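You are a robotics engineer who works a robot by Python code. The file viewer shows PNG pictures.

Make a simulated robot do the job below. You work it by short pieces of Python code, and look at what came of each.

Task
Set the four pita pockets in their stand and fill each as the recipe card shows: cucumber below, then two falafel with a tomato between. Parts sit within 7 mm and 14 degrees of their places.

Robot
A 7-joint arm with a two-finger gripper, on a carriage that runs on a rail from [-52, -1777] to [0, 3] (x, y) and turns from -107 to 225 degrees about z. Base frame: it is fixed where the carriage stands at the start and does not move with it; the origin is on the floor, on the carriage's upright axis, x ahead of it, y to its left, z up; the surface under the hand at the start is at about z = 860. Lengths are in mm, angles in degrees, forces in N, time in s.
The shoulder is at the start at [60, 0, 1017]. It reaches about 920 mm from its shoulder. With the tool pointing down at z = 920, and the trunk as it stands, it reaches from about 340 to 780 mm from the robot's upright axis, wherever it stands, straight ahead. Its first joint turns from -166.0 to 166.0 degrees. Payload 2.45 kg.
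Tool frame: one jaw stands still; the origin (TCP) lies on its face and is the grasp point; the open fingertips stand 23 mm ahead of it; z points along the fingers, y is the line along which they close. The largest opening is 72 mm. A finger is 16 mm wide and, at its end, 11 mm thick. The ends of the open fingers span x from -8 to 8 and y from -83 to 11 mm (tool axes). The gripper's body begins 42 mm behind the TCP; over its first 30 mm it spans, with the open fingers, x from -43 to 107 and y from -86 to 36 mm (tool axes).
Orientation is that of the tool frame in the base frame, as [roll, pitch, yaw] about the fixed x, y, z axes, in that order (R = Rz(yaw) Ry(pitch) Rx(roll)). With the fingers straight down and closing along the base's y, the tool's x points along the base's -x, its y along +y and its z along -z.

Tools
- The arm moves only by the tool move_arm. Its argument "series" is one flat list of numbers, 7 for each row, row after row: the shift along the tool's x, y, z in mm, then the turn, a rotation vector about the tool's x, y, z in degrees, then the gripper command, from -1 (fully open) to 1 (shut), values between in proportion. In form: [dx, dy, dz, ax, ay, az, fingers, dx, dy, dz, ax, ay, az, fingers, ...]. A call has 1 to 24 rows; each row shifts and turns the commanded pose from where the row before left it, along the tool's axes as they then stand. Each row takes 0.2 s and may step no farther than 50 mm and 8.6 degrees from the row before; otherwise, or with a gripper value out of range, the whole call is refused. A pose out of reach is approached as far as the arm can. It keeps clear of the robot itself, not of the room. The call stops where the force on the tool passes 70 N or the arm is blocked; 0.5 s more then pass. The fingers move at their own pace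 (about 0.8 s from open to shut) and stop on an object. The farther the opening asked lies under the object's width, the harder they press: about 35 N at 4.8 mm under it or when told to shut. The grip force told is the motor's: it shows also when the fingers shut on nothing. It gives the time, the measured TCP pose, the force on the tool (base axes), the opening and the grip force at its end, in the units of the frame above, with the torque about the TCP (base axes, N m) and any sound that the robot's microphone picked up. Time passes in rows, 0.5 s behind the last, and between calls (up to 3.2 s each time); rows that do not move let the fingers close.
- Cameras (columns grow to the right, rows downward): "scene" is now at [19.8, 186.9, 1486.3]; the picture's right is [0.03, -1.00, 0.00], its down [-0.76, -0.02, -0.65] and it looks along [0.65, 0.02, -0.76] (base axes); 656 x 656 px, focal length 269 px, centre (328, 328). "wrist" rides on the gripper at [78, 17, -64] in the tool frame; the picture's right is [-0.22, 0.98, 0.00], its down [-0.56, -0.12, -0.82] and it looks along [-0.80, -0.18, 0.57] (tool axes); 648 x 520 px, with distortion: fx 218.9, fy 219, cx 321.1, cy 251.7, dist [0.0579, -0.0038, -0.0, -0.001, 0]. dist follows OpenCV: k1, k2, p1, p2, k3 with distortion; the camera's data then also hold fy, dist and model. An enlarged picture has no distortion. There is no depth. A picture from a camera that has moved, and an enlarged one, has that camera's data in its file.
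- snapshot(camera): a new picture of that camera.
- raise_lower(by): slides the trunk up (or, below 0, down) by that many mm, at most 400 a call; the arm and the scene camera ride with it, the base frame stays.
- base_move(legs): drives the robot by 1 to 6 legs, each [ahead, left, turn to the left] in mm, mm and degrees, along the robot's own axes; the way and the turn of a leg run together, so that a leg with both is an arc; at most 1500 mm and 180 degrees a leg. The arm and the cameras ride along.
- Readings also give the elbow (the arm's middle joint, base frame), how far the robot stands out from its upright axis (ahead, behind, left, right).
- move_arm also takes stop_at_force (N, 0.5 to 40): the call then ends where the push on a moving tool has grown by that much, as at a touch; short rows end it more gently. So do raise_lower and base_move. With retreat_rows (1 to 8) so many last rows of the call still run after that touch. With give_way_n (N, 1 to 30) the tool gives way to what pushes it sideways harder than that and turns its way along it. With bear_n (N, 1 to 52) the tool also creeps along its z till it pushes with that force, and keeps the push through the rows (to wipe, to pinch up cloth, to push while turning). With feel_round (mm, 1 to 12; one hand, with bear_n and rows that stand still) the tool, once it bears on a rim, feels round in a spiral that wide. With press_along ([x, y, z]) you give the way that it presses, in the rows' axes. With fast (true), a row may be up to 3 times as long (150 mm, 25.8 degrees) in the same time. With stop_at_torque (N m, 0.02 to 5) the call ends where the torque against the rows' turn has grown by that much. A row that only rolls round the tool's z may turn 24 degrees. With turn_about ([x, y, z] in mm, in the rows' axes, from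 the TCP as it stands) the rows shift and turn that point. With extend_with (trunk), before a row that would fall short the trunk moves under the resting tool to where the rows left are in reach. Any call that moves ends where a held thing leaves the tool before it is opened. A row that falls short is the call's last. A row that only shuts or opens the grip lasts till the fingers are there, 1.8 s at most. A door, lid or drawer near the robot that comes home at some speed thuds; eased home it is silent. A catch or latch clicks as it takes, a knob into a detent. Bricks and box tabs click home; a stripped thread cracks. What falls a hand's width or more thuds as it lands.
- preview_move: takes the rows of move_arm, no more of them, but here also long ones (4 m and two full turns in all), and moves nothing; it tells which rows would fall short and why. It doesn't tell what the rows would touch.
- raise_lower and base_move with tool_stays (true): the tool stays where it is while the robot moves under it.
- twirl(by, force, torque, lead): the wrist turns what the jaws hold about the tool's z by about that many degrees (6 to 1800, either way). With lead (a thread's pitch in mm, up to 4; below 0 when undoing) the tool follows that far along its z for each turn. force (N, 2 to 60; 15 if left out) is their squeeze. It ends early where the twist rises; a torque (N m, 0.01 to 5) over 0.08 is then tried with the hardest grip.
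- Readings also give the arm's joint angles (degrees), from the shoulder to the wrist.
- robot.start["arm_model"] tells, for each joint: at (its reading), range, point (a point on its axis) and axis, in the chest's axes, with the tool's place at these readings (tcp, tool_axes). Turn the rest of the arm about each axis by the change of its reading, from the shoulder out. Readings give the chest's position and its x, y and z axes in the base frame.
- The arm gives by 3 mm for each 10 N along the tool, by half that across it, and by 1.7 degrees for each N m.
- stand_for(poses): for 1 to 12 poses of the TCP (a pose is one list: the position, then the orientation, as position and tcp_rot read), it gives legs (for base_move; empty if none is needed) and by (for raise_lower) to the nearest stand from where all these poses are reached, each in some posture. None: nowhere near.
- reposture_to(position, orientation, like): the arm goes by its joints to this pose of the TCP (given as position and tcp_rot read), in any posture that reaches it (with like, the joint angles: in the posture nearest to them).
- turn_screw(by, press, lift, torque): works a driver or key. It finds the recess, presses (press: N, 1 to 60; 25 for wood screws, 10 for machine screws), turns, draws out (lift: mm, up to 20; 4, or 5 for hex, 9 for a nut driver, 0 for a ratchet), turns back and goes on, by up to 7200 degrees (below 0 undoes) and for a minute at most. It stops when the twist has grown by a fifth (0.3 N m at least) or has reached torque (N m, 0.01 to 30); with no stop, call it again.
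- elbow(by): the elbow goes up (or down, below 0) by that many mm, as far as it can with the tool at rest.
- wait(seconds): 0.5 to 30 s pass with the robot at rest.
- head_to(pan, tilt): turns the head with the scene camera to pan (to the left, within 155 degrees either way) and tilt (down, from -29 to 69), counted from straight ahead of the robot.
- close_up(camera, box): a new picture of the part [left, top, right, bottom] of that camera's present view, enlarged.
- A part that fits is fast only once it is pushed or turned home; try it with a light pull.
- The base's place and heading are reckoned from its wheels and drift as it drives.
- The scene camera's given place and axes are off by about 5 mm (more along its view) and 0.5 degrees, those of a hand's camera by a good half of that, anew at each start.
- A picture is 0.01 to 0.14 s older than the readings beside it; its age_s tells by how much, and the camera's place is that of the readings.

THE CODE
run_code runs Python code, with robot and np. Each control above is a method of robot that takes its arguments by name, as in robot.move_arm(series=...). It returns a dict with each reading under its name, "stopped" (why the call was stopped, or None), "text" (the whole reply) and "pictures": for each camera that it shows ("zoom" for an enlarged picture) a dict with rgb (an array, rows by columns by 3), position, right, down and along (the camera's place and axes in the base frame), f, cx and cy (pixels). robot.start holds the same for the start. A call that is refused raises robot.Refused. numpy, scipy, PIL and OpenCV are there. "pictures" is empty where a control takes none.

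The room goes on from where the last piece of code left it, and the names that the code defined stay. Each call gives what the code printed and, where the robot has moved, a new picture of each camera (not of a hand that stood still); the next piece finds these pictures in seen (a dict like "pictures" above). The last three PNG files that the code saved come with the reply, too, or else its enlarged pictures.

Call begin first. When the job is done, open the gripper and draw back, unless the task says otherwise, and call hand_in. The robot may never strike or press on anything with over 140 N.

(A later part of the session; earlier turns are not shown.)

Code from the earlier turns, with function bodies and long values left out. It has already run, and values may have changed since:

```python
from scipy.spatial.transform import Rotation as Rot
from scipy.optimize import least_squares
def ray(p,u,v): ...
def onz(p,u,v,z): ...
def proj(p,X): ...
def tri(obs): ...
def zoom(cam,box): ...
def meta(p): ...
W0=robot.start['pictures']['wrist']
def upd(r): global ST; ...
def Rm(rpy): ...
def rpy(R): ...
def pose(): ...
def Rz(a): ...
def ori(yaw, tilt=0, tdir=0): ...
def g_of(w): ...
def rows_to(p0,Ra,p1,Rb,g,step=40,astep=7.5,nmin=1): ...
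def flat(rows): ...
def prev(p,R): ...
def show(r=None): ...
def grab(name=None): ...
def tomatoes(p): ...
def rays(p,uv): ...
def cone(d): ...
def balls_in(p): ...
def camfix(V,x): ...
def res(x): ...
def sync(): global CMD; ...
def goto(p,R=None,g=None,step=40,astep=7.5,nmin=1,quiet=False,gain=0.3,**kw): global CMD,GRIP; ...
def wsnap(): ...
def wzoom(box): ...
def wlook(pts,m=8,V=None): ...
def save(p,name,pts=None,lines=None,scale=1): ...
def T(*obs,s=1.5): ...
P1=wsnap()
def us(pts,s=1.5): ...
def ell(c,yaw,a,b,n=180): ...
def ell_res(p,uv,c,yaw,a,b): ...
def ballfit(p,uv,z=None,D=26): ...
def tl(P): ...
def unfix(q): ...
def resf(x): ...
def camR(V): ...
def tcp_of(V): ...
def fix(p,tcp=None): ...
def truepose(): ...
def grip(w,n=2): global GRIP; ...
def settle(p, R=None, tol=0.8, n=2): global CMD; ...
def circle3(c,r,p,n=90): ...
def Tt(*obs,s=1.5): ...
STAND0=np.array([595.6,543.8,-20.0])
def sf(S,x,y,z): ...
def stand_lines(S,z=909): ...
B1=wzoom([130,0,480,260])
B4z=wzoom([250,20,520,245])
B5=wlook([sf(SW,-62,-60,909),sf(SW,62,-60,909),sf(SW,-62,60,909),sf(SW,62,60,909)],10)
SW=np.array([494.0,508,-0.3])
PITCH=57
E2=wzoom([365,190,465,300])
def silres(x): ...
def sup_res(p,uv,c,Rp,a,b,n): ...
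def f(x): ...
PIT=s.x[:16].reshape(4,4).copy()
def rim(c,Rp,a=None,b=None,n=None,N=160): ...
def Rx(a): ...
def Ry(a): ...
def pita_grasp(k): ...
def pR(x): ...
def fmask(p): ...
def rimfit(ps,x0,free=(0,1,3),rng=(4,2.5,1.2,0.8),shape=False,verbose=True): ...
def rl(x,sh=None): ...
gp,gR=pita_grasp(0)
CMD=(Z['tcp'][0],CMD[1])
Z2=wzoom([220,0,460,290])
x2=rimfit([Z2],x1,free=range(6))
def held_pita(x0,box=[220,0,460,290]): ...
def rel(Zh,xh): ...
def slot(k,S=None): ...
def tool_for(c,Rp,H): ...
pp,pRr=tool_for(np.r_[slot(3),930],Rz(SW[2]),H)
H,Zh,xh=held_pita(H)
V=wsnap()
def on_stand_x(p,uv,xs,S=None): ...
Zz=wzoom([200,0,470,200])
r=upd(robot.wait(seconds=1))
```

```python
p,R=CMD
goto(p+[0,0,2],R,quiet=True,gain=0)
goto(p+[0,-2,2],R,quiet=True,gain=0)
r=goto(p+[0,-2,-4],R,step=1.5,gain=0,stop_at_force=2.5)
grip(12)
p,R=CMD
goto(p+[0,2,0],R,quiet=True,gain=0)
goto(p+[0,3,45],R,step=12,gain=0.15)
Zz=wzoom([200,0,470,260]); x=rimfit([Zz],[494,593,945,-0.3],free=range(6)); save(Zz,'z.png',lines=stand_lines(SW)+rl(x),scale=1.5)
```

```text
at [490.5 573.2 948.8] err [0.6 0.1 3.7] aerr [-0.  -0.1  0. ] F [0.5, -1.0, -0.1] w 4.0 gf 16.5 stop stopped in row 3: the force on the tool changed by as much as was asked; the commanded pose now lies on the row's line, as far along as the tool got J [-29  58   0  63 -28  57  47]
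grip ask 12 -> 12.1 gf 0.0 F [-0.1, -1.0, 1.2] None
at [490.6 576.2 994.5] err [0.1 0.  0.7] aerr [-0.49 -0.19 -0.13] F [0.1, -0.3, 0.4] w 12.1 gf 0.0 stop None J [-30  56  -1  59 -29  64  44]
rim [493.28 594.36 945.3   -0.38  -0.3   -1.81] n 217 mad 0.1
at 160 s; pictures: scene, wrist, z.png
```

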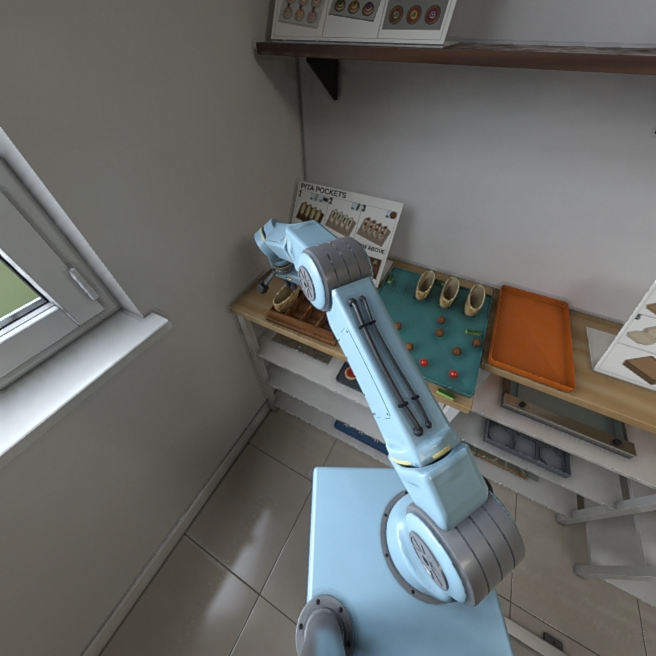

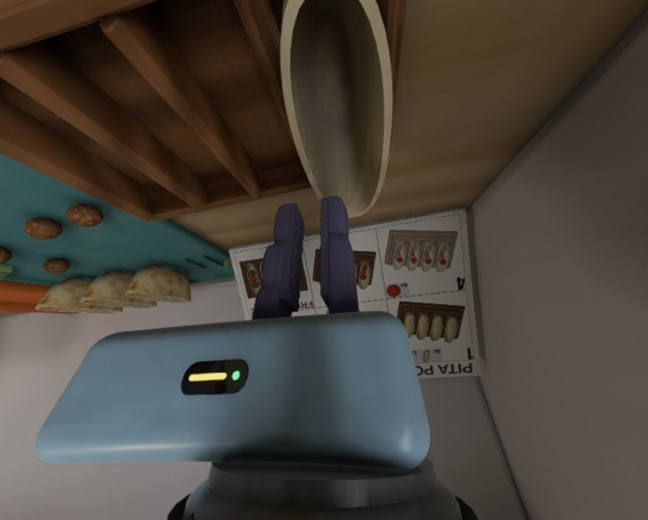

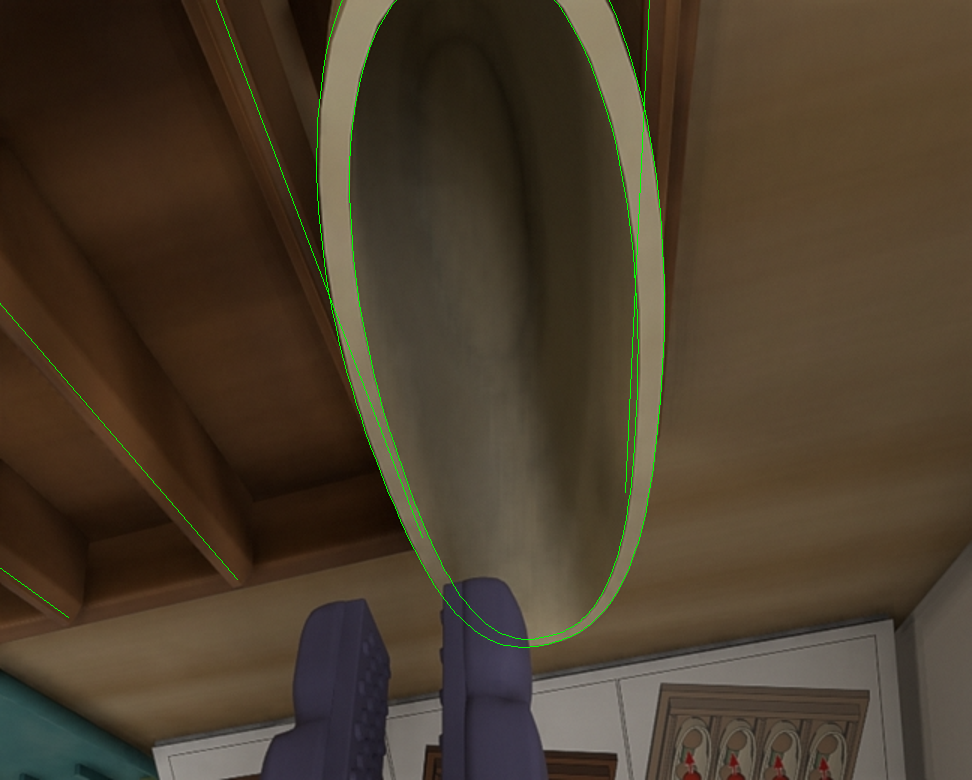

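```python
def adopt(Z):
    global CMD
    CMD=(Z['tcp'][0],CMD[1])
def fetch_pita(k):
    global H
    gp,gR=pita_grasp(k)
    p,R=CMD
    goto([p[0],p[1],1015],R,g=g_of(16),quiet=True,gain=0.15)
    goto([600,300,1015],gR,quiet=True,gain=0.15)
    goto(gp+[-30,0,70],gR,quiet=True,gain=0.15)
    goto(gp+[0,0,32],gR,step=15,gain=0.15)
    Z=wzoom([220,0,460,270]); x=rimfit([Z],PIT[k],free=(0,1,2,3),rng=(4,3,2,1.4,1,0.8))
    assert np.linalg.norm(x[:3]-PIT[k,:3])<6
    PIT[k]=x[:4]; adopt(Z); gp,gR=pita_grasp(k)
    r=goto(gp,gR,step=8,gain=0,stop_at_force=4); assert not r['stopped']
    grip(7); r=grip(1.5); assert r['width']>2.5
    goto(gp+[-4,0,42],gR,step=10,gain=0.15)
    H,Zh,xh=held_pita(H); print(H[0])
    goto([680,gp[1],1020],gR,step=25,gain=0.15,quiet=True)
def over_slot(j,dy=-0.8):
    global H
    pp,pRr=tool_for(np.r_[slot(j)+[0,dy],1018],Rz(SW[2]),H)
    goto([540,min(380,pp[1]),1022],pRr,step=25,gain=0.15,quiet=True)
    goto(pp,pRr,step=25,gain=0.15)
    pp,pRr=tool_for(np.r_[slot(j)+[0,dy],975],Rz(SW[2]),H)
    goto(pp,pRr,step=10,gain=0.15,stop_at_force=4)
    H,Zh,xh=held_pita(H); print(H[0])
    save(Zh,'z.png',lines=stand_lines(SW)+rl(xh),scale=1.5)
fetch_pita(1); over_slot(2)
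```

```text
at [ 742.3  169.5 1004.4] err [ 1.32 -3.32 -0.22] aerr [0.1  0.07 0.03] F [0.4, 0.2, 0.8] w 15.8 gf 0.0 stop None J [ 16  54   6  63 -23  57   4]
at [770.8 172.3 968.5] err [-0.18 -0.52  1.88] aerr [-0.1   0.08 -0.02] F [-1.1, 1.0, 0.1] w 15.8 gf 0.0 stop None J [ 16  61   6  54 -23  59   2]
rim [774.59 191.73 929.24  -1.69   0.     0.  ] n 204 mad 0.1 
at [770.3 173.5 933.2] err [-0.72  0.98 -0.04] aerr [-0.01 -0.02 -0.01] F [1.0, -0.3, 0.4] w 15.8 gf 0.1 stop None J [ 16  63   6  55 -22  55   3]
grip ask 7 -> 6.2 gf 0.1 F [-0.2, -0.1, 0.0] None
grip ask 1.5 -> 3.8 gf 13.0 F [0.3, -1.0, 0.1] None
at [765.8 174.3 975.4] err [-1.22  1.78  0.16] aerr [ 0.09 -0.02  0.11] F [-0.1, 0.3, -1.1] w 3.8 gf 12.9 stop None J [ 15  59   6  55 -23  59   2]
rim [771.23 194.88 969.71  -2.54  -0.02   0.1 ] n 157 mad 0.11 
[-1.83 20.41  6.32]
at [ 487.9  514.5 1020.7] err [-3.06 -0.5  -1.87] aerr [-0.26  0.16  0.16] F [-0.3, -0.4, -0.3] w 3.8 gf 13.7 stop None J [-26  46   0  74 -28  57  43]
at [490.7 514.3 978.6] err [-0.26 -0.7  -0.97] aerr [-0.16  0.16  0.18] F [-0.3, 0.3, -0.9] w 3.8 gf 13.4 stop None J [-26  49  -1  76 -26  51  46]
rim [495.63 535.62 974.57  -0.36   0.08   0.61] n 192 mad 0.13 
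[-1.95 20.23  6.39]
at 184 s; pictures: scene, wrist, z.png
```

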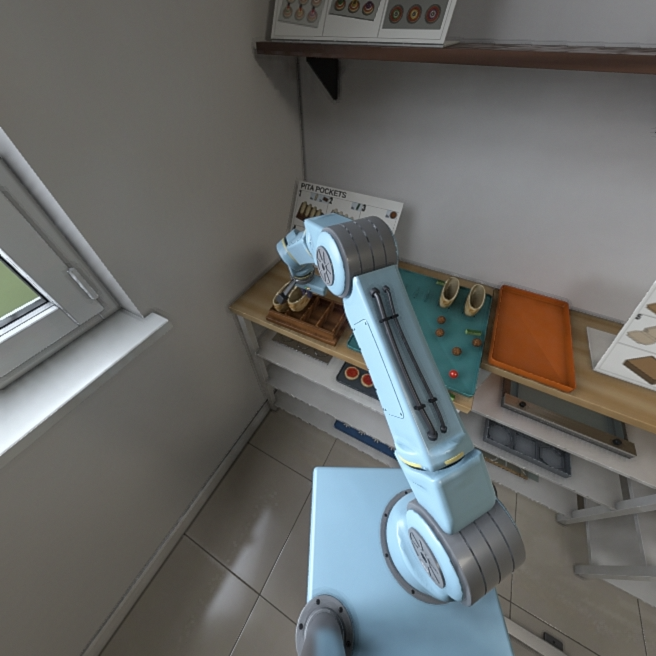

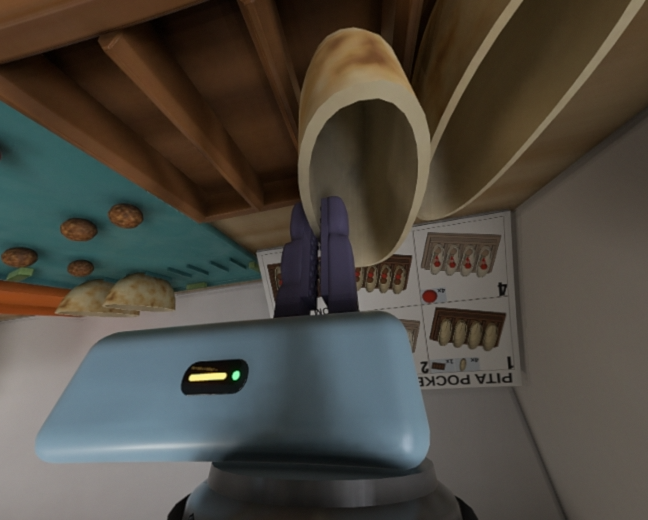

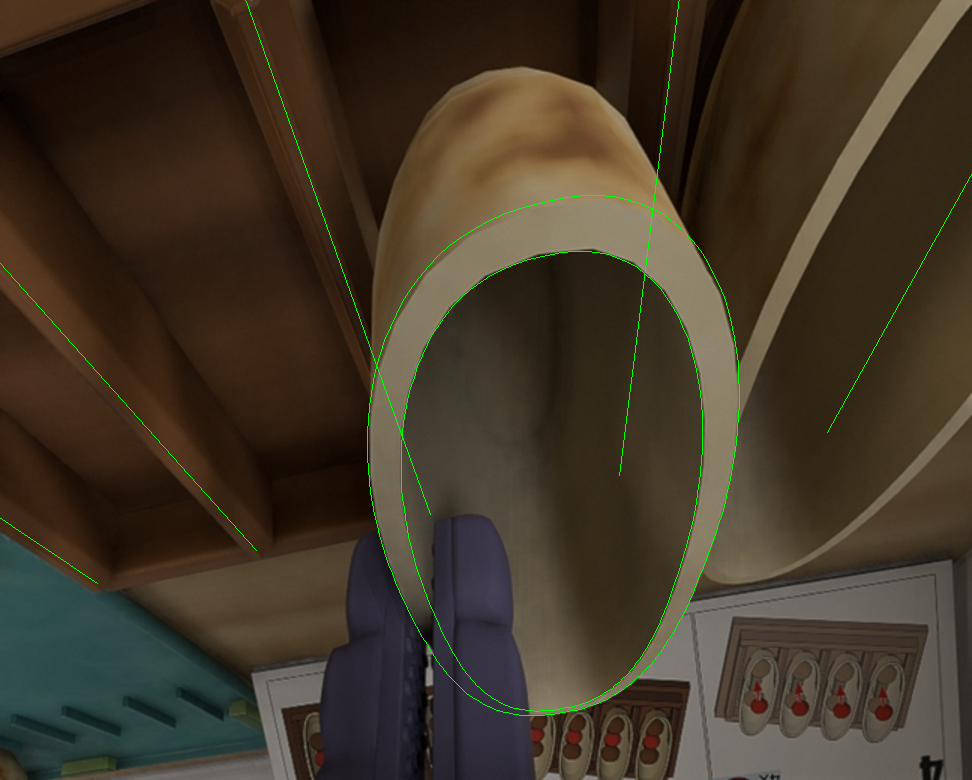

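```python
PS={}
def seat(j,dy=-0.6):
    global H
    pp,pRr=tool_for(np.r_[slot(j)+[0,dy],954],Rz(SW[2]),H)
    r=goto(pp,pRr,step=8,gain=0.15,stop_at_force=4); assert not r['stopped']
    pp,pRr=tool_for(np.r_[slot(j)+[0,dy],938],Rz(SW[2]),H)
    r=goto(pp,pRr,step=1.5,gain=0,stop_at_force=2.5,quiet=True)
    H,Zh,xh=held_pita(H); assert xh[2]<948.5
    grip(12)
    p,R=CMD
    goto(p+[0,2,0],R,quiet=True,gain=0)
    goto(p+[0,3,45],R,step=12,gain=0.15)
    Zz=wzoom([200,0,470,260]); x=rimfit([Zz],np.r_[slot(j),945,-0.3],free=(0,1,2,3)); save(Zz,'s%d.png'%j,lines=stand_lines(SW)+rl(x),scale=1.2)
    PS[j]=x; print('slot',slot(j))
seat(2)
fetch_pita(2); over_slot(1)
```

```text
at [490.7 514.4 958.1] err [-0.21 -1.02 -0.8 ] aerr [ 0.03 -0.1  -0.02] F [0.5, 0.4, -0.3] w 3.8 gf 13.7 stop None J [-27  51  -1  77 -26  49  47]
at [490.  516.4 950.1] err [-0.91  0.98  7.2 ] aerr [ 0.03 -0.2  -0.02] F [0.1, 0.2, 0.7] w 3.8 gf 13.4 stop stopped in row 8: the force on the tool changed by as much as was asked; the commanded pose now lies on the row's line, as far along as the tool got J [-27  52  -2  77 -26  48  48]
rim [494.26 537.2  944.3   -0.07  -0.1   -1.23] n 178 mad 0.12 
grip ask 12 -> 11.9 gf 0.2 F [0.1, 0.1, -0.8] None
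at [491.3 517.5 995. ] err [ 1.3 -1.9 -0.1] aerr [0. 0. 0.] F [0.0, -0.6, 0.1] w 11.9 gf 0.0 stop None J [-27  49  -1  74 -27  54  44]
rim [494.59 535.86 945.35  -0.37   0.     0.  ] n 216 mad 0.1 
slot [494.15 536.5 ]
at [768.6  88.1 965.7] err [-0.12  0.53 -0.17] aerr [0.01 0.28 0.12] F [-0.4, 0.0, 0.5] w 15.8 gf 0.1 stop None J [ 24  58   7  59 -21  56  -5]
rim [771.25 106.94 929.89  -1.73   0.     0.  ] n 202 mad 0.11 
at [769.4  88.7 931.9] err [ 1.74  0.96 -1.99] aerr [ 0.01  0.28 -0.06] F [0.1, -0.6, -0.9] w 15.8 gf 0.1 stop None J [ 23  61   7  60 -20  52  -3]
grip ask 7 -> 5.9 gf 0.0 F [0.2, -0.2, 1.1] None
grip ask 1.5 -> 3.9 gf 15.2 F [-0.8, -1.5, 0.8] None
at [764.3  86.6 975.1] err [ 0.64 -1.14 -0.79] aerr [ 0.28 -0.03  0.11] F [-0.6, 0.1, -0.4] w 3.9 gf 15.2 stop None J [ 24  57   7  61 -20  55  -4]
rim [768.94 108.93 972.04  -2.45  -0.05  -0.18] n 153 mad 0.11 
[-2.16 20.48  4.85]
at [ 492.1  459.4 1020.3] err [ 1.45  1.4  -0.64] aerr [-0.39  0.2  -0.3 ] F [0.3, 0.5, -0.2] w 3.9 gf 15.0 stop None J [-23  41  -1  86 -26  49  44]
at [490.6 461.  977.9] err [-0.05  3.   -0.04] aerr [-0.29  0.19 -0.17] F [1.1, 0.2, -0.1] w 3.9 gf 14.7 stop None J [-23  44  -1  88 -24  43  47]
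rim [495.   481.25 972.95  -0.83   0.13   0.58] n 193 mad 0.11 
[-2.25 20.26  4.86]
at 212 s; pictures: scene, wrist, s2.png, z.png
```

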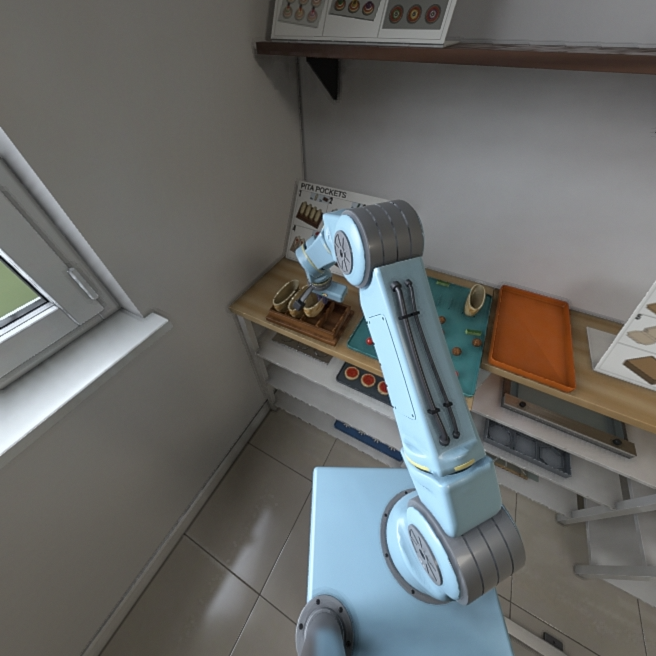

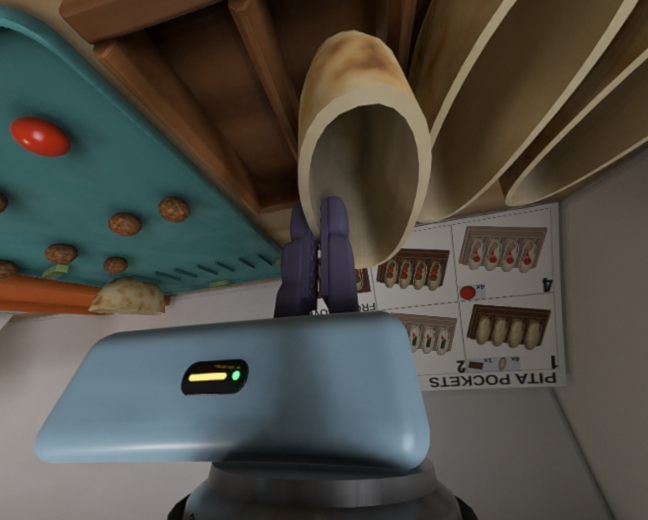

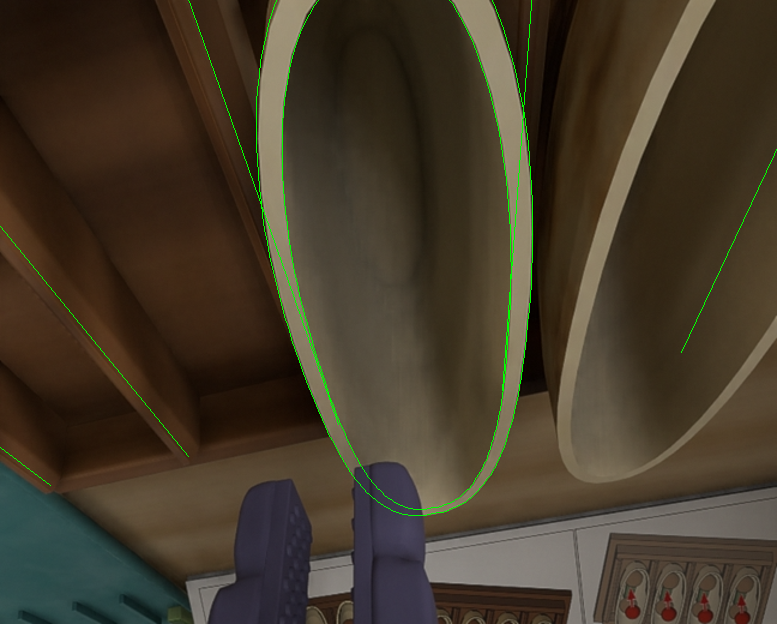

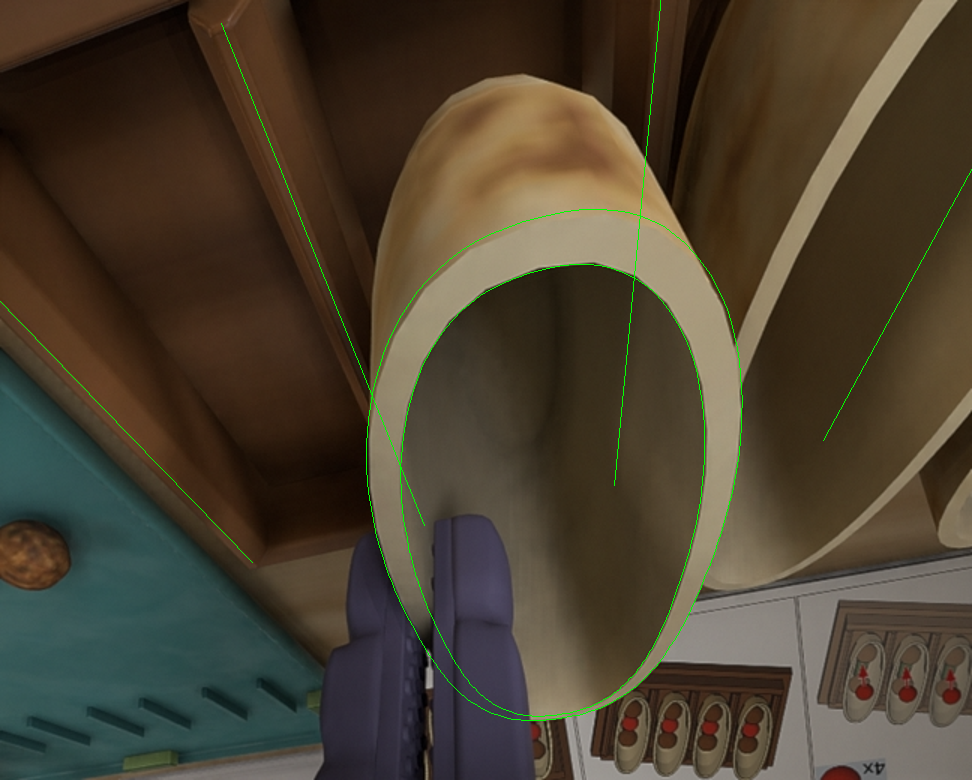

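```python
adopt(wsnap())
seat(1,dy=0)
fetch_pita(3); over_slot(0,dy=0)
```

```text
at [490.7 457.  959.4] err [ 0.04 -2.05  2.12] aerr [ 0.25 -0.15  0.04] F [0.6, -0.2, -1.2] w 3.9 gf 15.1 stop None J [-24  46  -2  89 -24  40  48]
at [489.7 458.  949.4] err [-0.96 -1.05  8.12] aerr [ 0.25 -0.15  0.04] F [0.5, 0.1, 1.2] w 3.9 gf 15.1 stop stopped in row 8: the force on the tool changed by as much as was asked; the commanded pose now lies on the row's line, as far along as the tool got J [-24  46  -2  89 -24  38  48]
rim [494.3  477.75 945.    -0.23  -0.12  -0.52] n 181 mad 0.12 
grip ask 12 -> 12.1 gf 0.0 F [0.0, 0.7, 0.3] None
at [489.6 460.1 993.9] err [-0.1 -0.9 -0.5] aerr [0. 0. 0.] F [-0.1, -0.4, -0.1] w 12.1 gf 0.1 stop None J [-24  43  -2  87 -25  45  45]
rim [493.69 478.97 945.17  -0.41   0.     0.  ] n 217 mad 0.11 
slot [493.85 479.5 ]
at [767.2   1.7 966.7] err [0.69 0.46 0.35] aerr [-0.39  0.09  0.13] F [0.0, -0.3, -0.6] w 15.8 gf 0.0 stop None J [ 32  58   9  60 -21  55 -12]
rim [769.75  22.73 928.24  -1.71   0.     0.  ] n 197 mad 0.11 
at [764.2   2.  933.4] err [-1.97 -1.53  1.16] aerr [ 0.01  0.28 -0.18] F [0.2, -0.4, 0.3] w 15.8 gf 0.1 stop None J [ 32  60   9  62 -19  51 -10]
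grip ask 7 -> 6.3 gf 0.1 F [-0.4, 0.5, 0.3] None
grip ask 1.5 -> 4.0 gf 15.0 F [0.4, 0.5, 0.3] None
at [762.7   0.6 977.2] err [ 0.53 -2.93  2.96] aerr [-0.09  0.18 -0.11] F [0.5, 0.1, 0.2] w 4.0 gf 16.0 stop None J [ 32  56   9  62 -20  55 -12]
rim [767.31  22.75 972.03  -1.88  -0.14  -0.46] n 154 mad 0.1 
[-2.82 20.51  6.03]
at [ 488.   401.  1022.5] err [-1.22 -0.74  0.61] aerr [-0.04 -0.29 -0.19] F [-0.3, -0.1, 0.5] w 4.0 gf 16.1 stop None J [-18  35   0  97 -24  41  44]
at [488.2 400.2 980. ] err [-1.02 -1.54  1.11] aerr [-0.03 -0.19 -0.19] F [0.5, -0.4, 0.1] w 4.0 gf 16.1 stop None J [-19  39  -1  98 -23  35  47]
rim [493.79 422.29 976.09  -0.89  -0.21   1.12] n 197 mad 0.12 
[-2.95 20.27  6.15]
at 242 s; pictures: scene, wrist, s1.png, z.png
```

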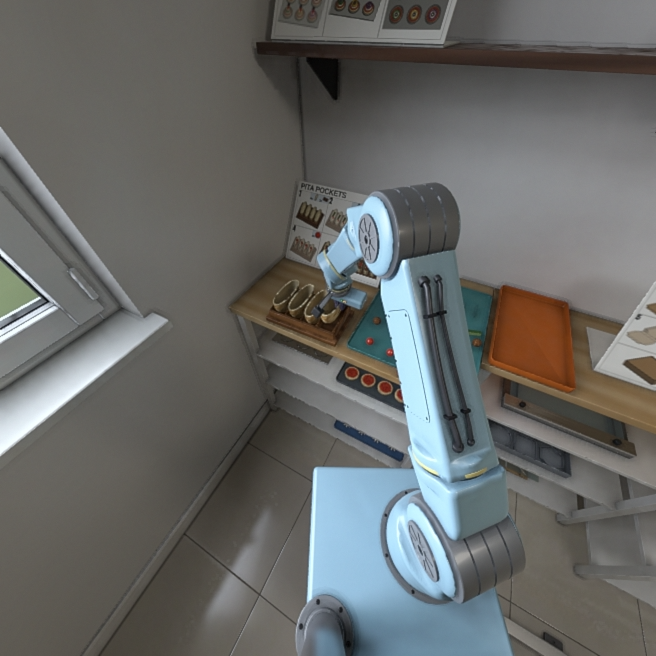

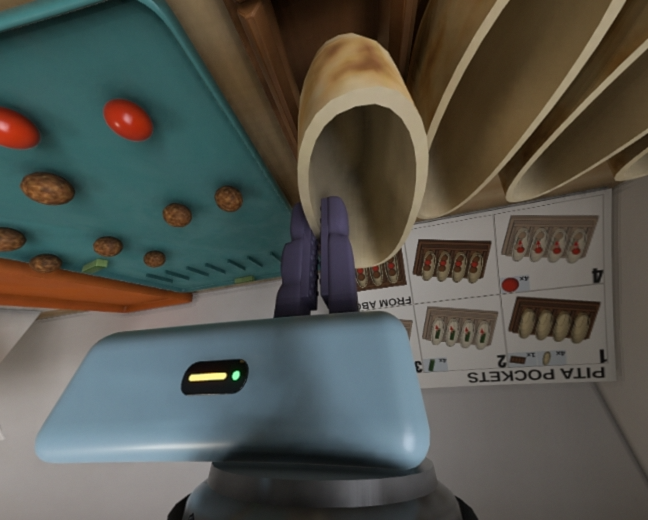

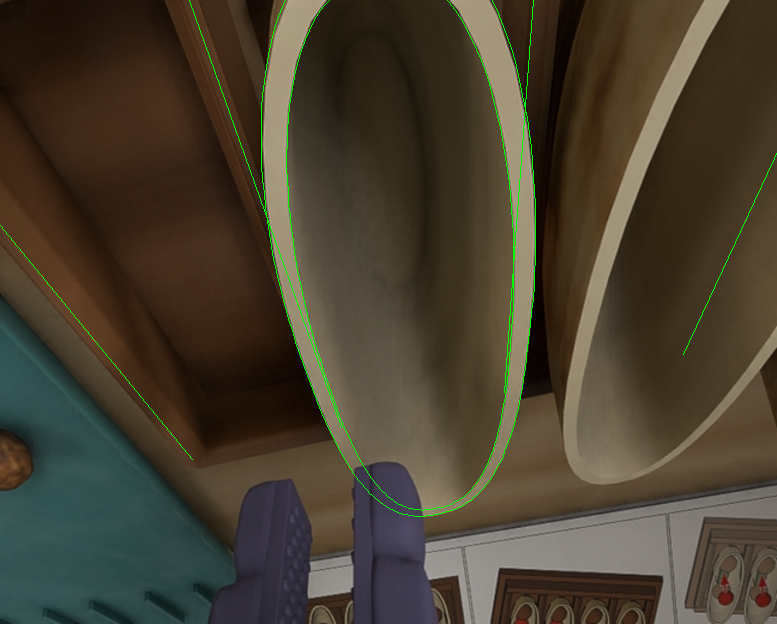

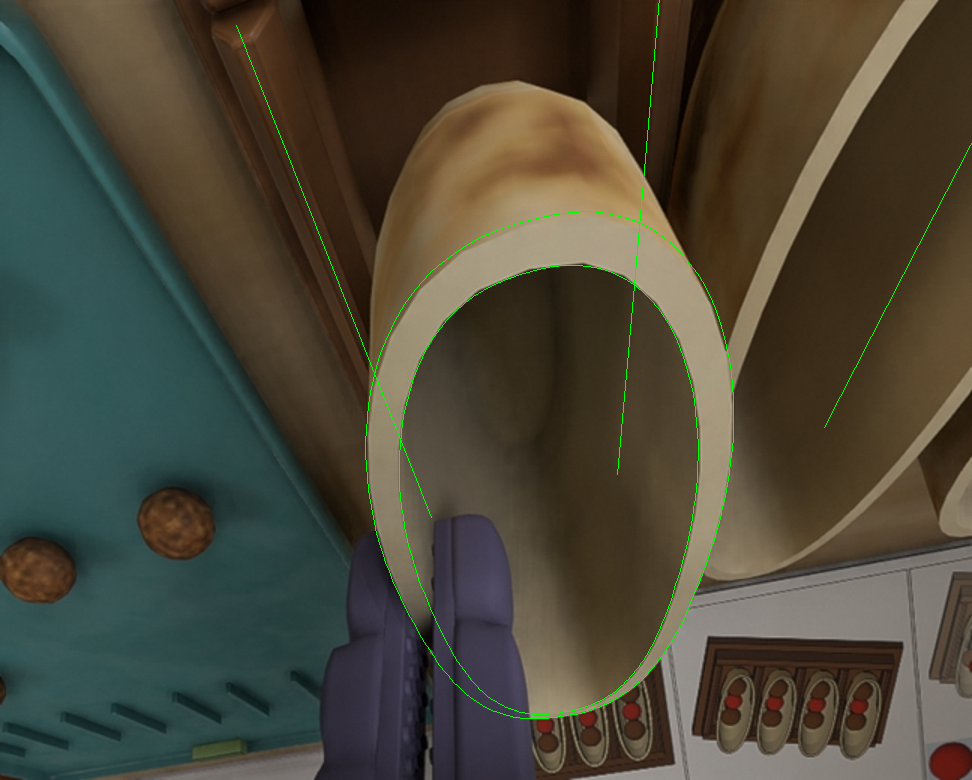

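```python
seat(0,dy=0)
goto([490,430,1040],ori(0,10,0),g=g_of(72),gain=0.15)
goto([500,500,1050],ori(90,8,45),gain=0.15)
goto([520,530,1040],ori(180,25,10),gain=0.15)
V=wsnap()
pts=np.concatenate([rim(np.r_[slot(j),945],Rz(0)) for j in range(4)])
Q1=wlook(pts,8,V)
xs=[rimfit([Q1],np.r_[slot(j),945,-0.3],free=(0,1,2,3)) for j in range(4)]
save(Q1,'z.png',lines=stand_lines(SW)+sum([rl(x) for x in xs],[]),scale=1.5)
```

```text
at [488.2 402.1 957.9] err [-0.99  0.07 -0.5 ] aerr [ 0.25  0.24 -0.14] F [0.2, 0.2, 0.2] w 4.0 gf 15.4 stop None J [-19  41  -1  98 -23  34  47]
at [488.3 400.9 949.6] err [-0.89 -1.13  7.2 ] aerr [ 0.25  0.24 -0.14] F [0.3, -0.3, 0.3] w 4.0 gf 15.6 stop stopped in row 9: the force on the tool changed by as much as was asked; the commanded pose now lies on the row's line, as far along as the tool got J [-20  42  -2  98 -23  32  48]
rim [493.31 423.7  945.62  -0.26   0.33  -1.04] n 190 mad 0.13 
grip ask 12 -> 12.1 gf 0.1 F [-0.6, -0.4, 0.2] None
at [489.2 402.5 994.1] err [ 0.9 -1.4 -0.5] aerr [0. 0. 0.] F [0.5, -0.6, 0.5] w 12.1 gf 0.2 stop None J [-19  38  -1  96 -24  39  44]
rim [491.52 421.6  944.58  -0.41   0.     0.  ] n 216 mad 0.11 
slot [493.55 422.5 ]
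at [ 489.5  429.7 1038.8] err [-0.5 -0.3 -1.2] aerr [ 0.1  -0.3   0.22] F [0.4, 0.4, 0.0] w 71.7 gf 0.0 stop None J [-20  38   1  86 -25  57  36]
at [ 499.5  500.5 1050.6] err [-0.5  0.5  0.6] aerr [-0.15 -0.13  0.31] F [0.4, 0.0, -0.1] w 71.7 gf 0.0 stop None J [-10  47  23  69 -40  70 -50]
at [ 519.7  530.1 1040.6] err [-0.3  0.1  0.6] aerr [-0.3  -0.2   0.17] F [0.1, 0.0, 0.1] w 71.7 gf 0.0 stop None J [ -13   50   27   71  -65   62 -117]
rim [491.24 420.71 944.87  -0.46   0.     0.  ] n 304 mad 0.08 
rim [492.8  477.5  944.97  -0.39   0.     0.  ] n 310 mad 0.08 
rim [493.88 536.42 945.8   -0.73   0.     0.  ] n 215 mad 0.11 
rim [493.51 594.58 944.51  -0.78   0.     0.  ] n 316 mad 0.08
at 255 s; pictures: scene, wrist, s0.png, z.png
```

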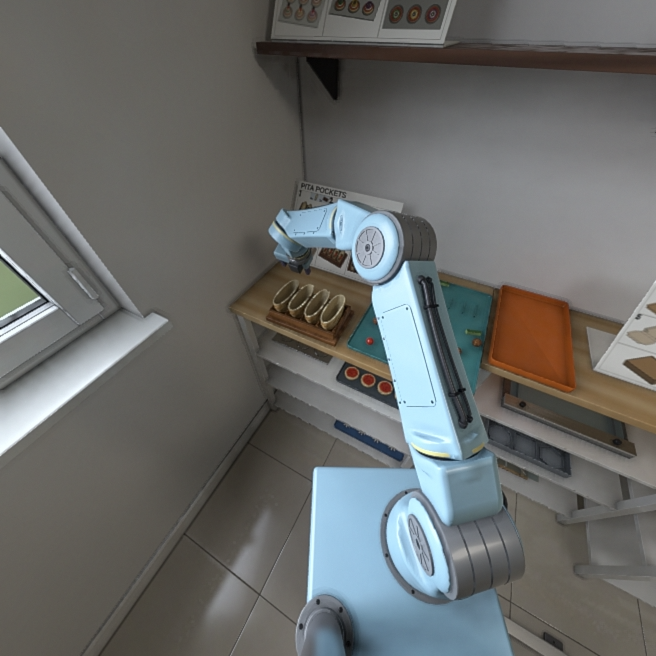

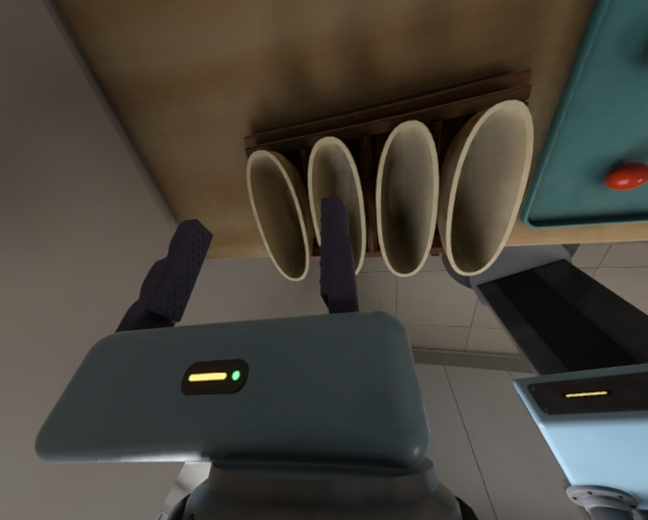

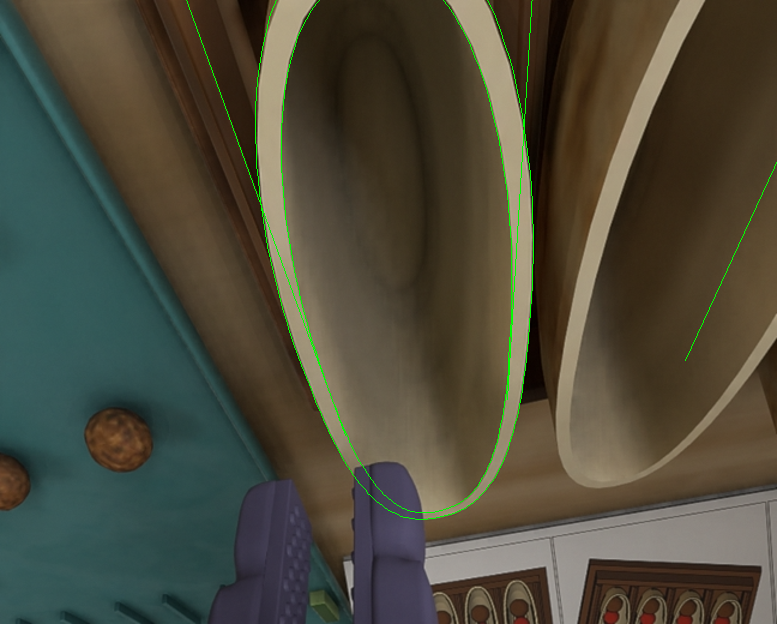

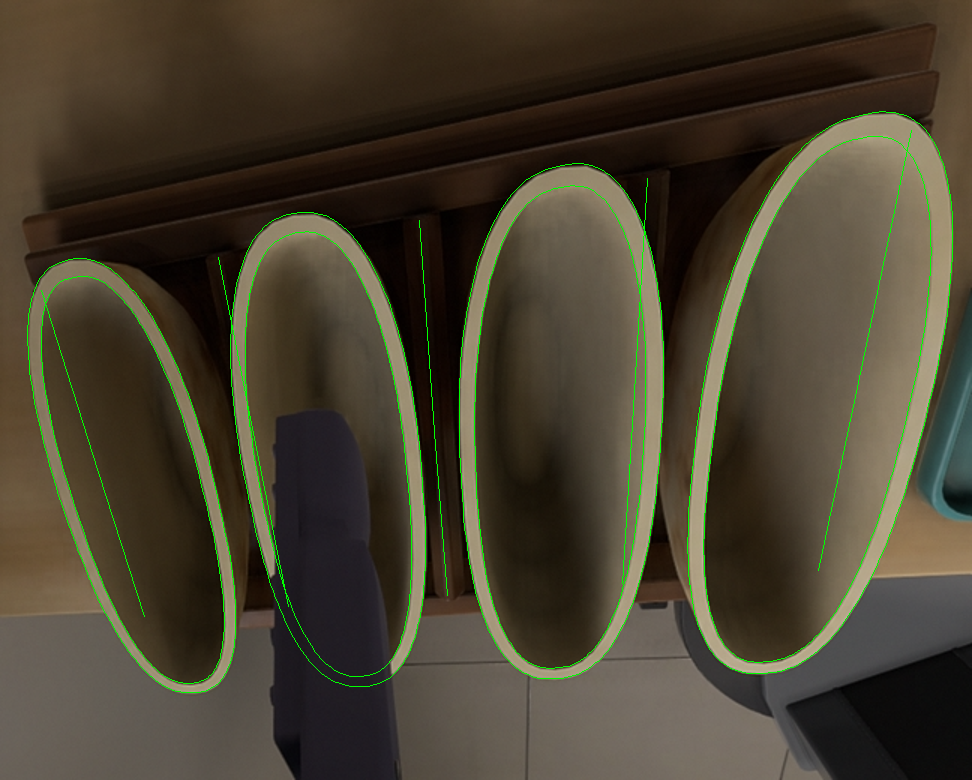

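```python
PS=np.array([[491.5,421.3,945,-0.4],[493.1,478.3,945,-0.4],[494.1,536.2,945,-0.5],[493.4,594.4,945,-0.6]])
goto([540,400,1050],ori(120,10,20),gain=0.15,quiet=True)
goto([680,240,1000],ori(90,10,20),gain=0.15,quiet=True)
goto([770,250,960],ori(90,18,20),gain=0.15)
K1=wsnap()
K1z=wlook([[760,295,864],[850,295,864],[760,365,864],[850,365,864]],10,K1); save(K1z,'k1.png',scale=1.5)
```

```text
at [770.2 251.2 960.3] err [0.2 1.2 0.3] aerr [-0.47 -0.03  0.09] F [-0.8, -0.6, 0.5] w 71.7 gf 0.0 stop None J [ 15  65  20  48 -38  60 -79]
at 260 s; pictures: scene, wrist, k1.png
```

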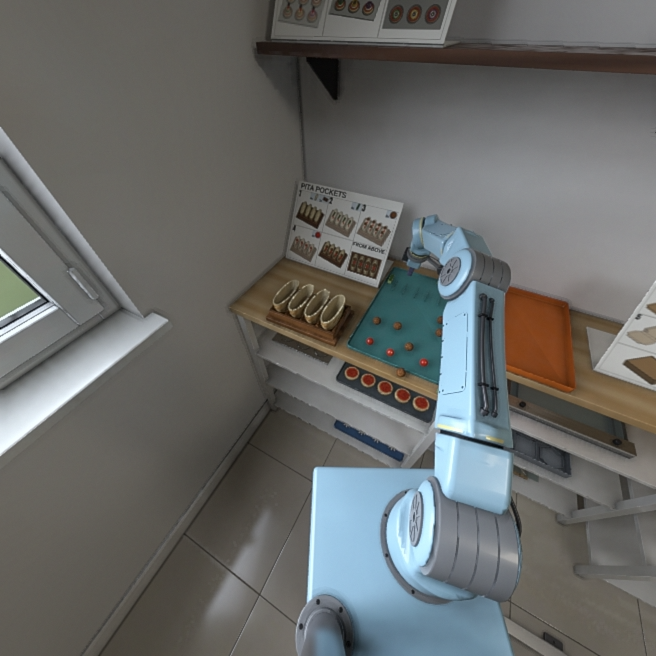

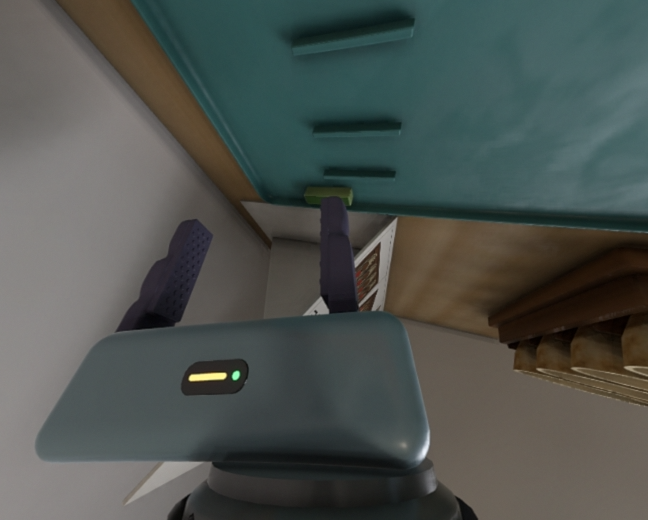

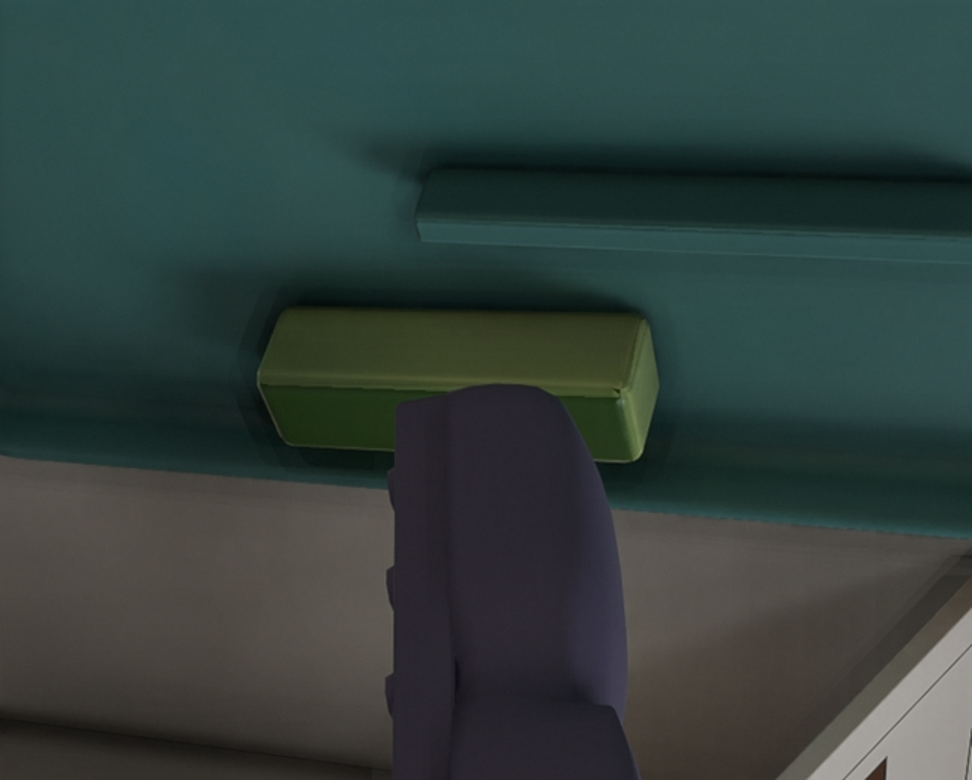

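```python
def boxpt(c,s): # c: x,y,yaw,L,W,H,z0
    return np.array([c[0],c[1],c[6]])+Rz(c[2])@np.array([s[0]*c[3]/2,s[1]*c[4]/2,s[2]*c[5]])
def boxlines(c):
    L=[[boxpt(c,(a,b,h)) for a,b in [(1,1),(1,-1),(-1,-1),(-1,1),(1,1)]] for h in (0,1)]
    return L+[[boxpt(c,(a,b,0)),boxpt(c,(a,b,1))] for a in (1,-1) for b in (1,-1)]
def boxfit(obs,c0,free):
    c0=np.array(c0,float);free=list(free)
    def f(v):
        c=c0.copy();c[free]=v;out=[]
        for p,uv,s in obs:
            d=rays(p,us([uv]))[0];w=boxpt(c,s)-np.array(p['position']);out+=list(w-d*(w@d))
        return out
    s=least_squares(f,c0[free]);c=c0.copy();c[free]=s.x;print('box',c,'res',np.std(s.fun).round(2));return c
ob=[(K1z,(256,381),(1,-1,1)),(K1z,(284,447),(1,1,1)),(K1z,(621,392),(-1,-1,1)),(K1z,(641,464),(-1,1,1)),(K1z,(282,306),(1,-1,0)),(K1z,(647,315),(-1,-1,0))]
ob2=[(E2,(631,180),(-1,-1,0)),(E2,(715,168),(-1,1,0)),(E2,(645,253),(-1,-1,1)),(E2,(734,241),(-1,1,1))]
c1=boxfit(ob+ob2,[808,325,-2,46,12,12,863.5],range(7))
c1=boxfit(ob,[808,325,-2,46,12,12,863.5],range(6))
E0=dict(E2); E0.update({k:W0[k] for k in ('f','fy','cx','cy','dist')})
print('card bottom',tri([(E0,500,181),(K1,398,217)]),'top',tri([(E0,512,492),(K1,124,503)]))
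P1f=fix(unfix(P1)) if False else P1
print('wall',onz(K1,243,203,860),onz(K1,160,115,860),onz(K1,60,5,860))
print('tray back',onz(K1,262,200,874),onz(K1,135,5,874),'tray left',onz(K1,400,215,874),onz(K1,640,232,874))
print('rail',onz(K1z,*us((417,238)),873),onz(K1z,*us((417,218)),873))
```

```text
box [809.55 321.94  -2.27  44.6   12.81  11.34 863.89] res 0.81
box [809.15 320.59   1.05  45.27  12.06  11.67 863.5 ] res 0.13
card bottom (array([743.02, 355.72, 863.11]), [0.6438504343231065, 0.6438504343229992]) top (array([ 896.86,  352.29, 1129.24]), [2.633217401887173, 2.633217401887129])
wall [936.37 352.98 860.  ] [948.34 241.49 860.  ] [951.63 178.85 860.  ]
tray back [887.21 327.16 874.  ] [882.11 182.96 874.  ] tray left [741.03 336.99 874.  ] [591.65 341.1  874.  ]
rail [806.89 294.1  873.  ] [806.23 291.34 873.  ]
at 260 s; pictures: none, as the robot has not moved
```

```python
Rd=ori(180,31,0)
def tcp_for(world,local,R): return np.array(world,float)-R@np.array(local,float)
td=tcp_for([842,321.3,867],[-8,-76.5,23],Rd); print(td)
goto([700,200,1000],ori(120,15,10),gain=0.15,quiet=True)
goto([740,220,980],Rd,gain=0.15)
print(prev(td,Rd))
goto(td+[-5,0,40],Rd,step=20,gain=0.15)
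V=wsnap(); c1=np.array([809.3,321.3,0,45,12,12,863.5])
Z=wlook([[780,300,864],[850,300,864],[780,350,864],[850,350,900]],15,V); save(Z,'z.png',lines=boxlines(c1),scale=1.5)
```

```text
[837.01 244.8  890.84]
at [740.  221.4 980.6] err [0.  1.4 0.6] aerr [-0.17  0.2  -0.  ] F [0.3, 0.5, -0.8] w 71.7 gf 0.0 stop None J [  20   54   25   75  -66   39 -133]
every row is in reach
at [833.1 245.  933. ] err [1.09 0.2  2.16] aerr [-0.   0.1  0. ] F [-0.5, -0.4, -0.9] w 71.7 gf 0.0 stop None J [  14   75   28   34  -61   55 -159]
at 265 s; pictures: scene, wrist, z.png
```

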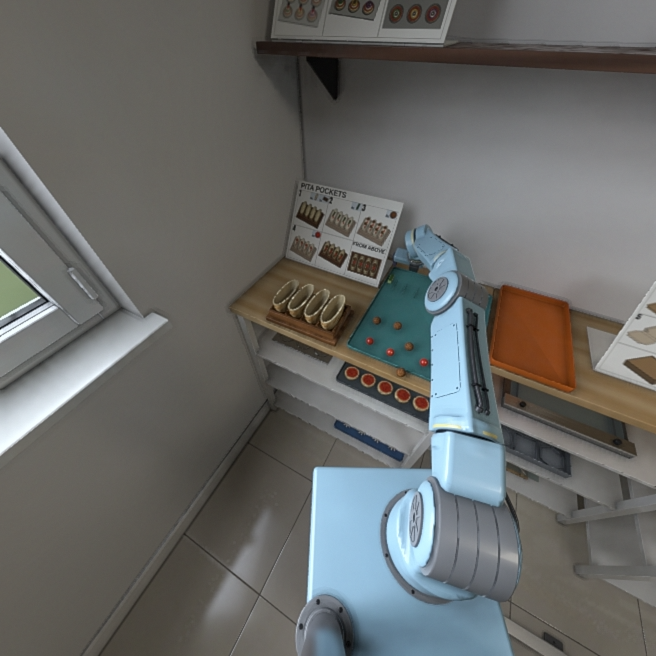

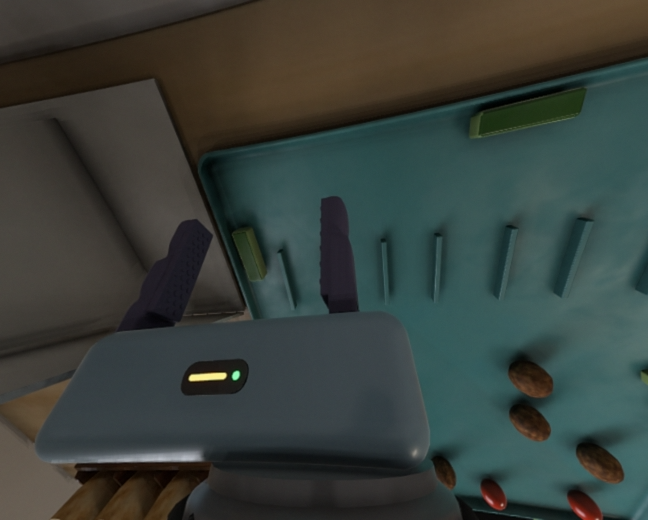

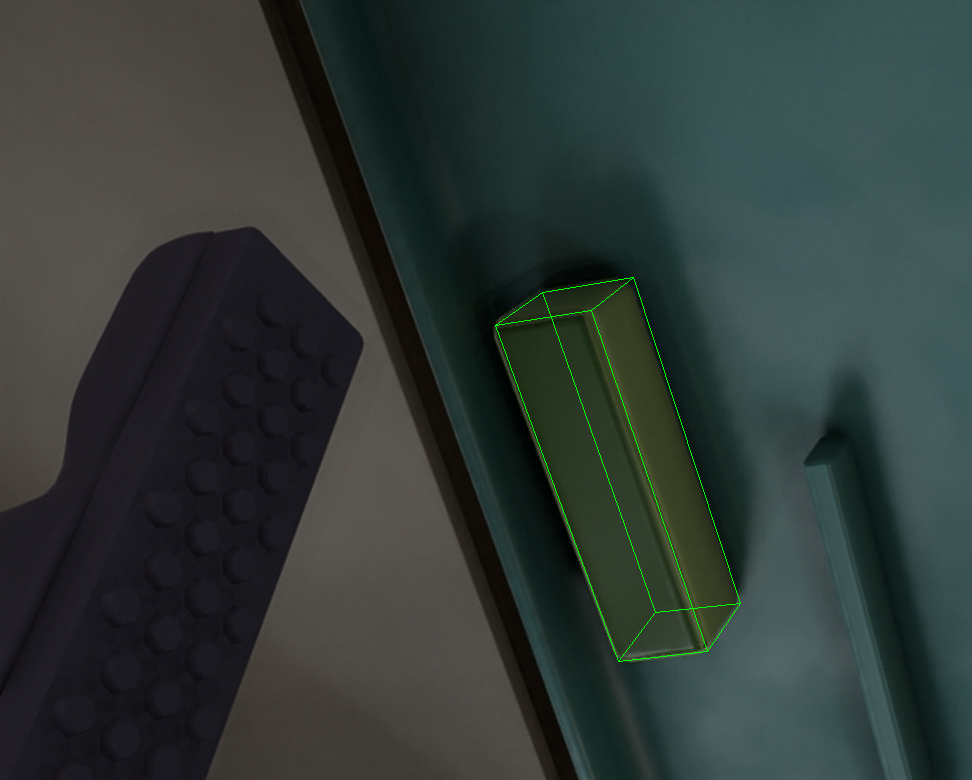

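```python
for uv in [(279,252),(292,308),(383,241),(386,303),(438,236),(436,302),(512,228),(501,298)]: print(onz(V,*uv,872))
C2z=wzoom([455,70,600,155]); save(C2z,'c2.png',scale=1.5)
```

```text
[809.32 295.53 872.  ]
[751.9  298.58 872.  ]
[807.01 211.79 872.  ]
[749.08 213.84 872.  ]
[805.27 173.44 872.  ]
[746.53 174.21 872.  ]
[804.13 128.28 872.  ]
[746.47 128.43 872.  ]
at 265 s; pictures: c2.png
```

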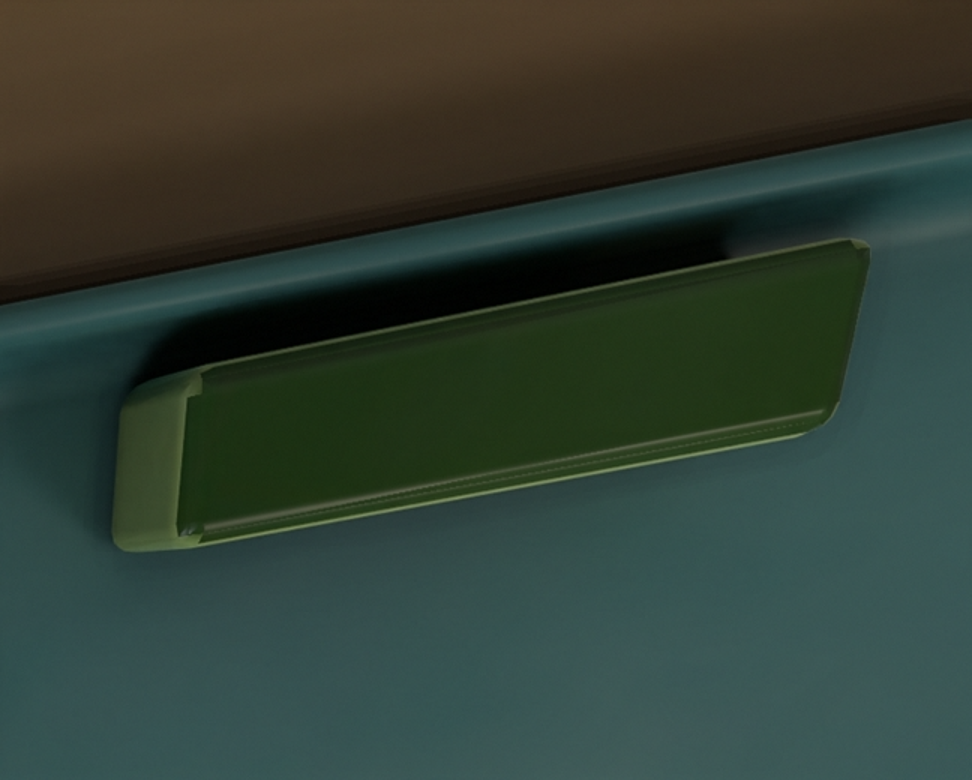

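```python
c2=boxfit([(C2z,(186,370),(1,1,1)),(C2z,(176,546),(-1,1,1)),(C2z,(873,238),(1,-1,1)),(C2z,(836,424),(-1,-1,1)),(C2z,(112,552),(-1,1,0))],[871,132,0,12,45,12,863.5],(0,1,2,3,4))
adopt(V)
goto(td+[0,0,15],Rd,step=10,gain=0.1,stop_at_force=4)
r=goto(td,Rd,step=4,gain=0.1,stop_at_force=3)
if not r['stopped']:
    r=goto(td+[-55,0.5,0],Rd,step=4,gain=0.1,stop_at_force=5)
Z=wzoom([150,170,330,320]); save(Z,'z.png',scale=1.2)
```

```text
box [871.06 132.4   -0.74  12.4   45.55  12.   863.5 ] res 0.17
at [834.4 243.  902.9] err [-2.61 -1.8  -2.94] aerr [-0.   0.1  0. ] F [0.0, 1.0, -0.3] w 71.7 gf 0.1 stop None J [  14   78   28   34  -61   53 -157]
at [835.4 242.7 889.9] err [-1.61 -2.1  -0.94] aerr [0.09 0.1  0.05] F [0.0, 0.0, 0.0] w 71.7 gf 0.0 stop None J [  14   79   27   34  -61   52 -156]
at [779.  245.4 890. ] err [-3.01  0.1  -0.84] aerr [-0.09  0.   -0.05] F [-0.1, 0.0, -0.2] w 71.7 gf 0.1 stop None J [  16   68   23   61  -67   39 -134]
at 271 s; pictures: scene, wrist, z.png
```

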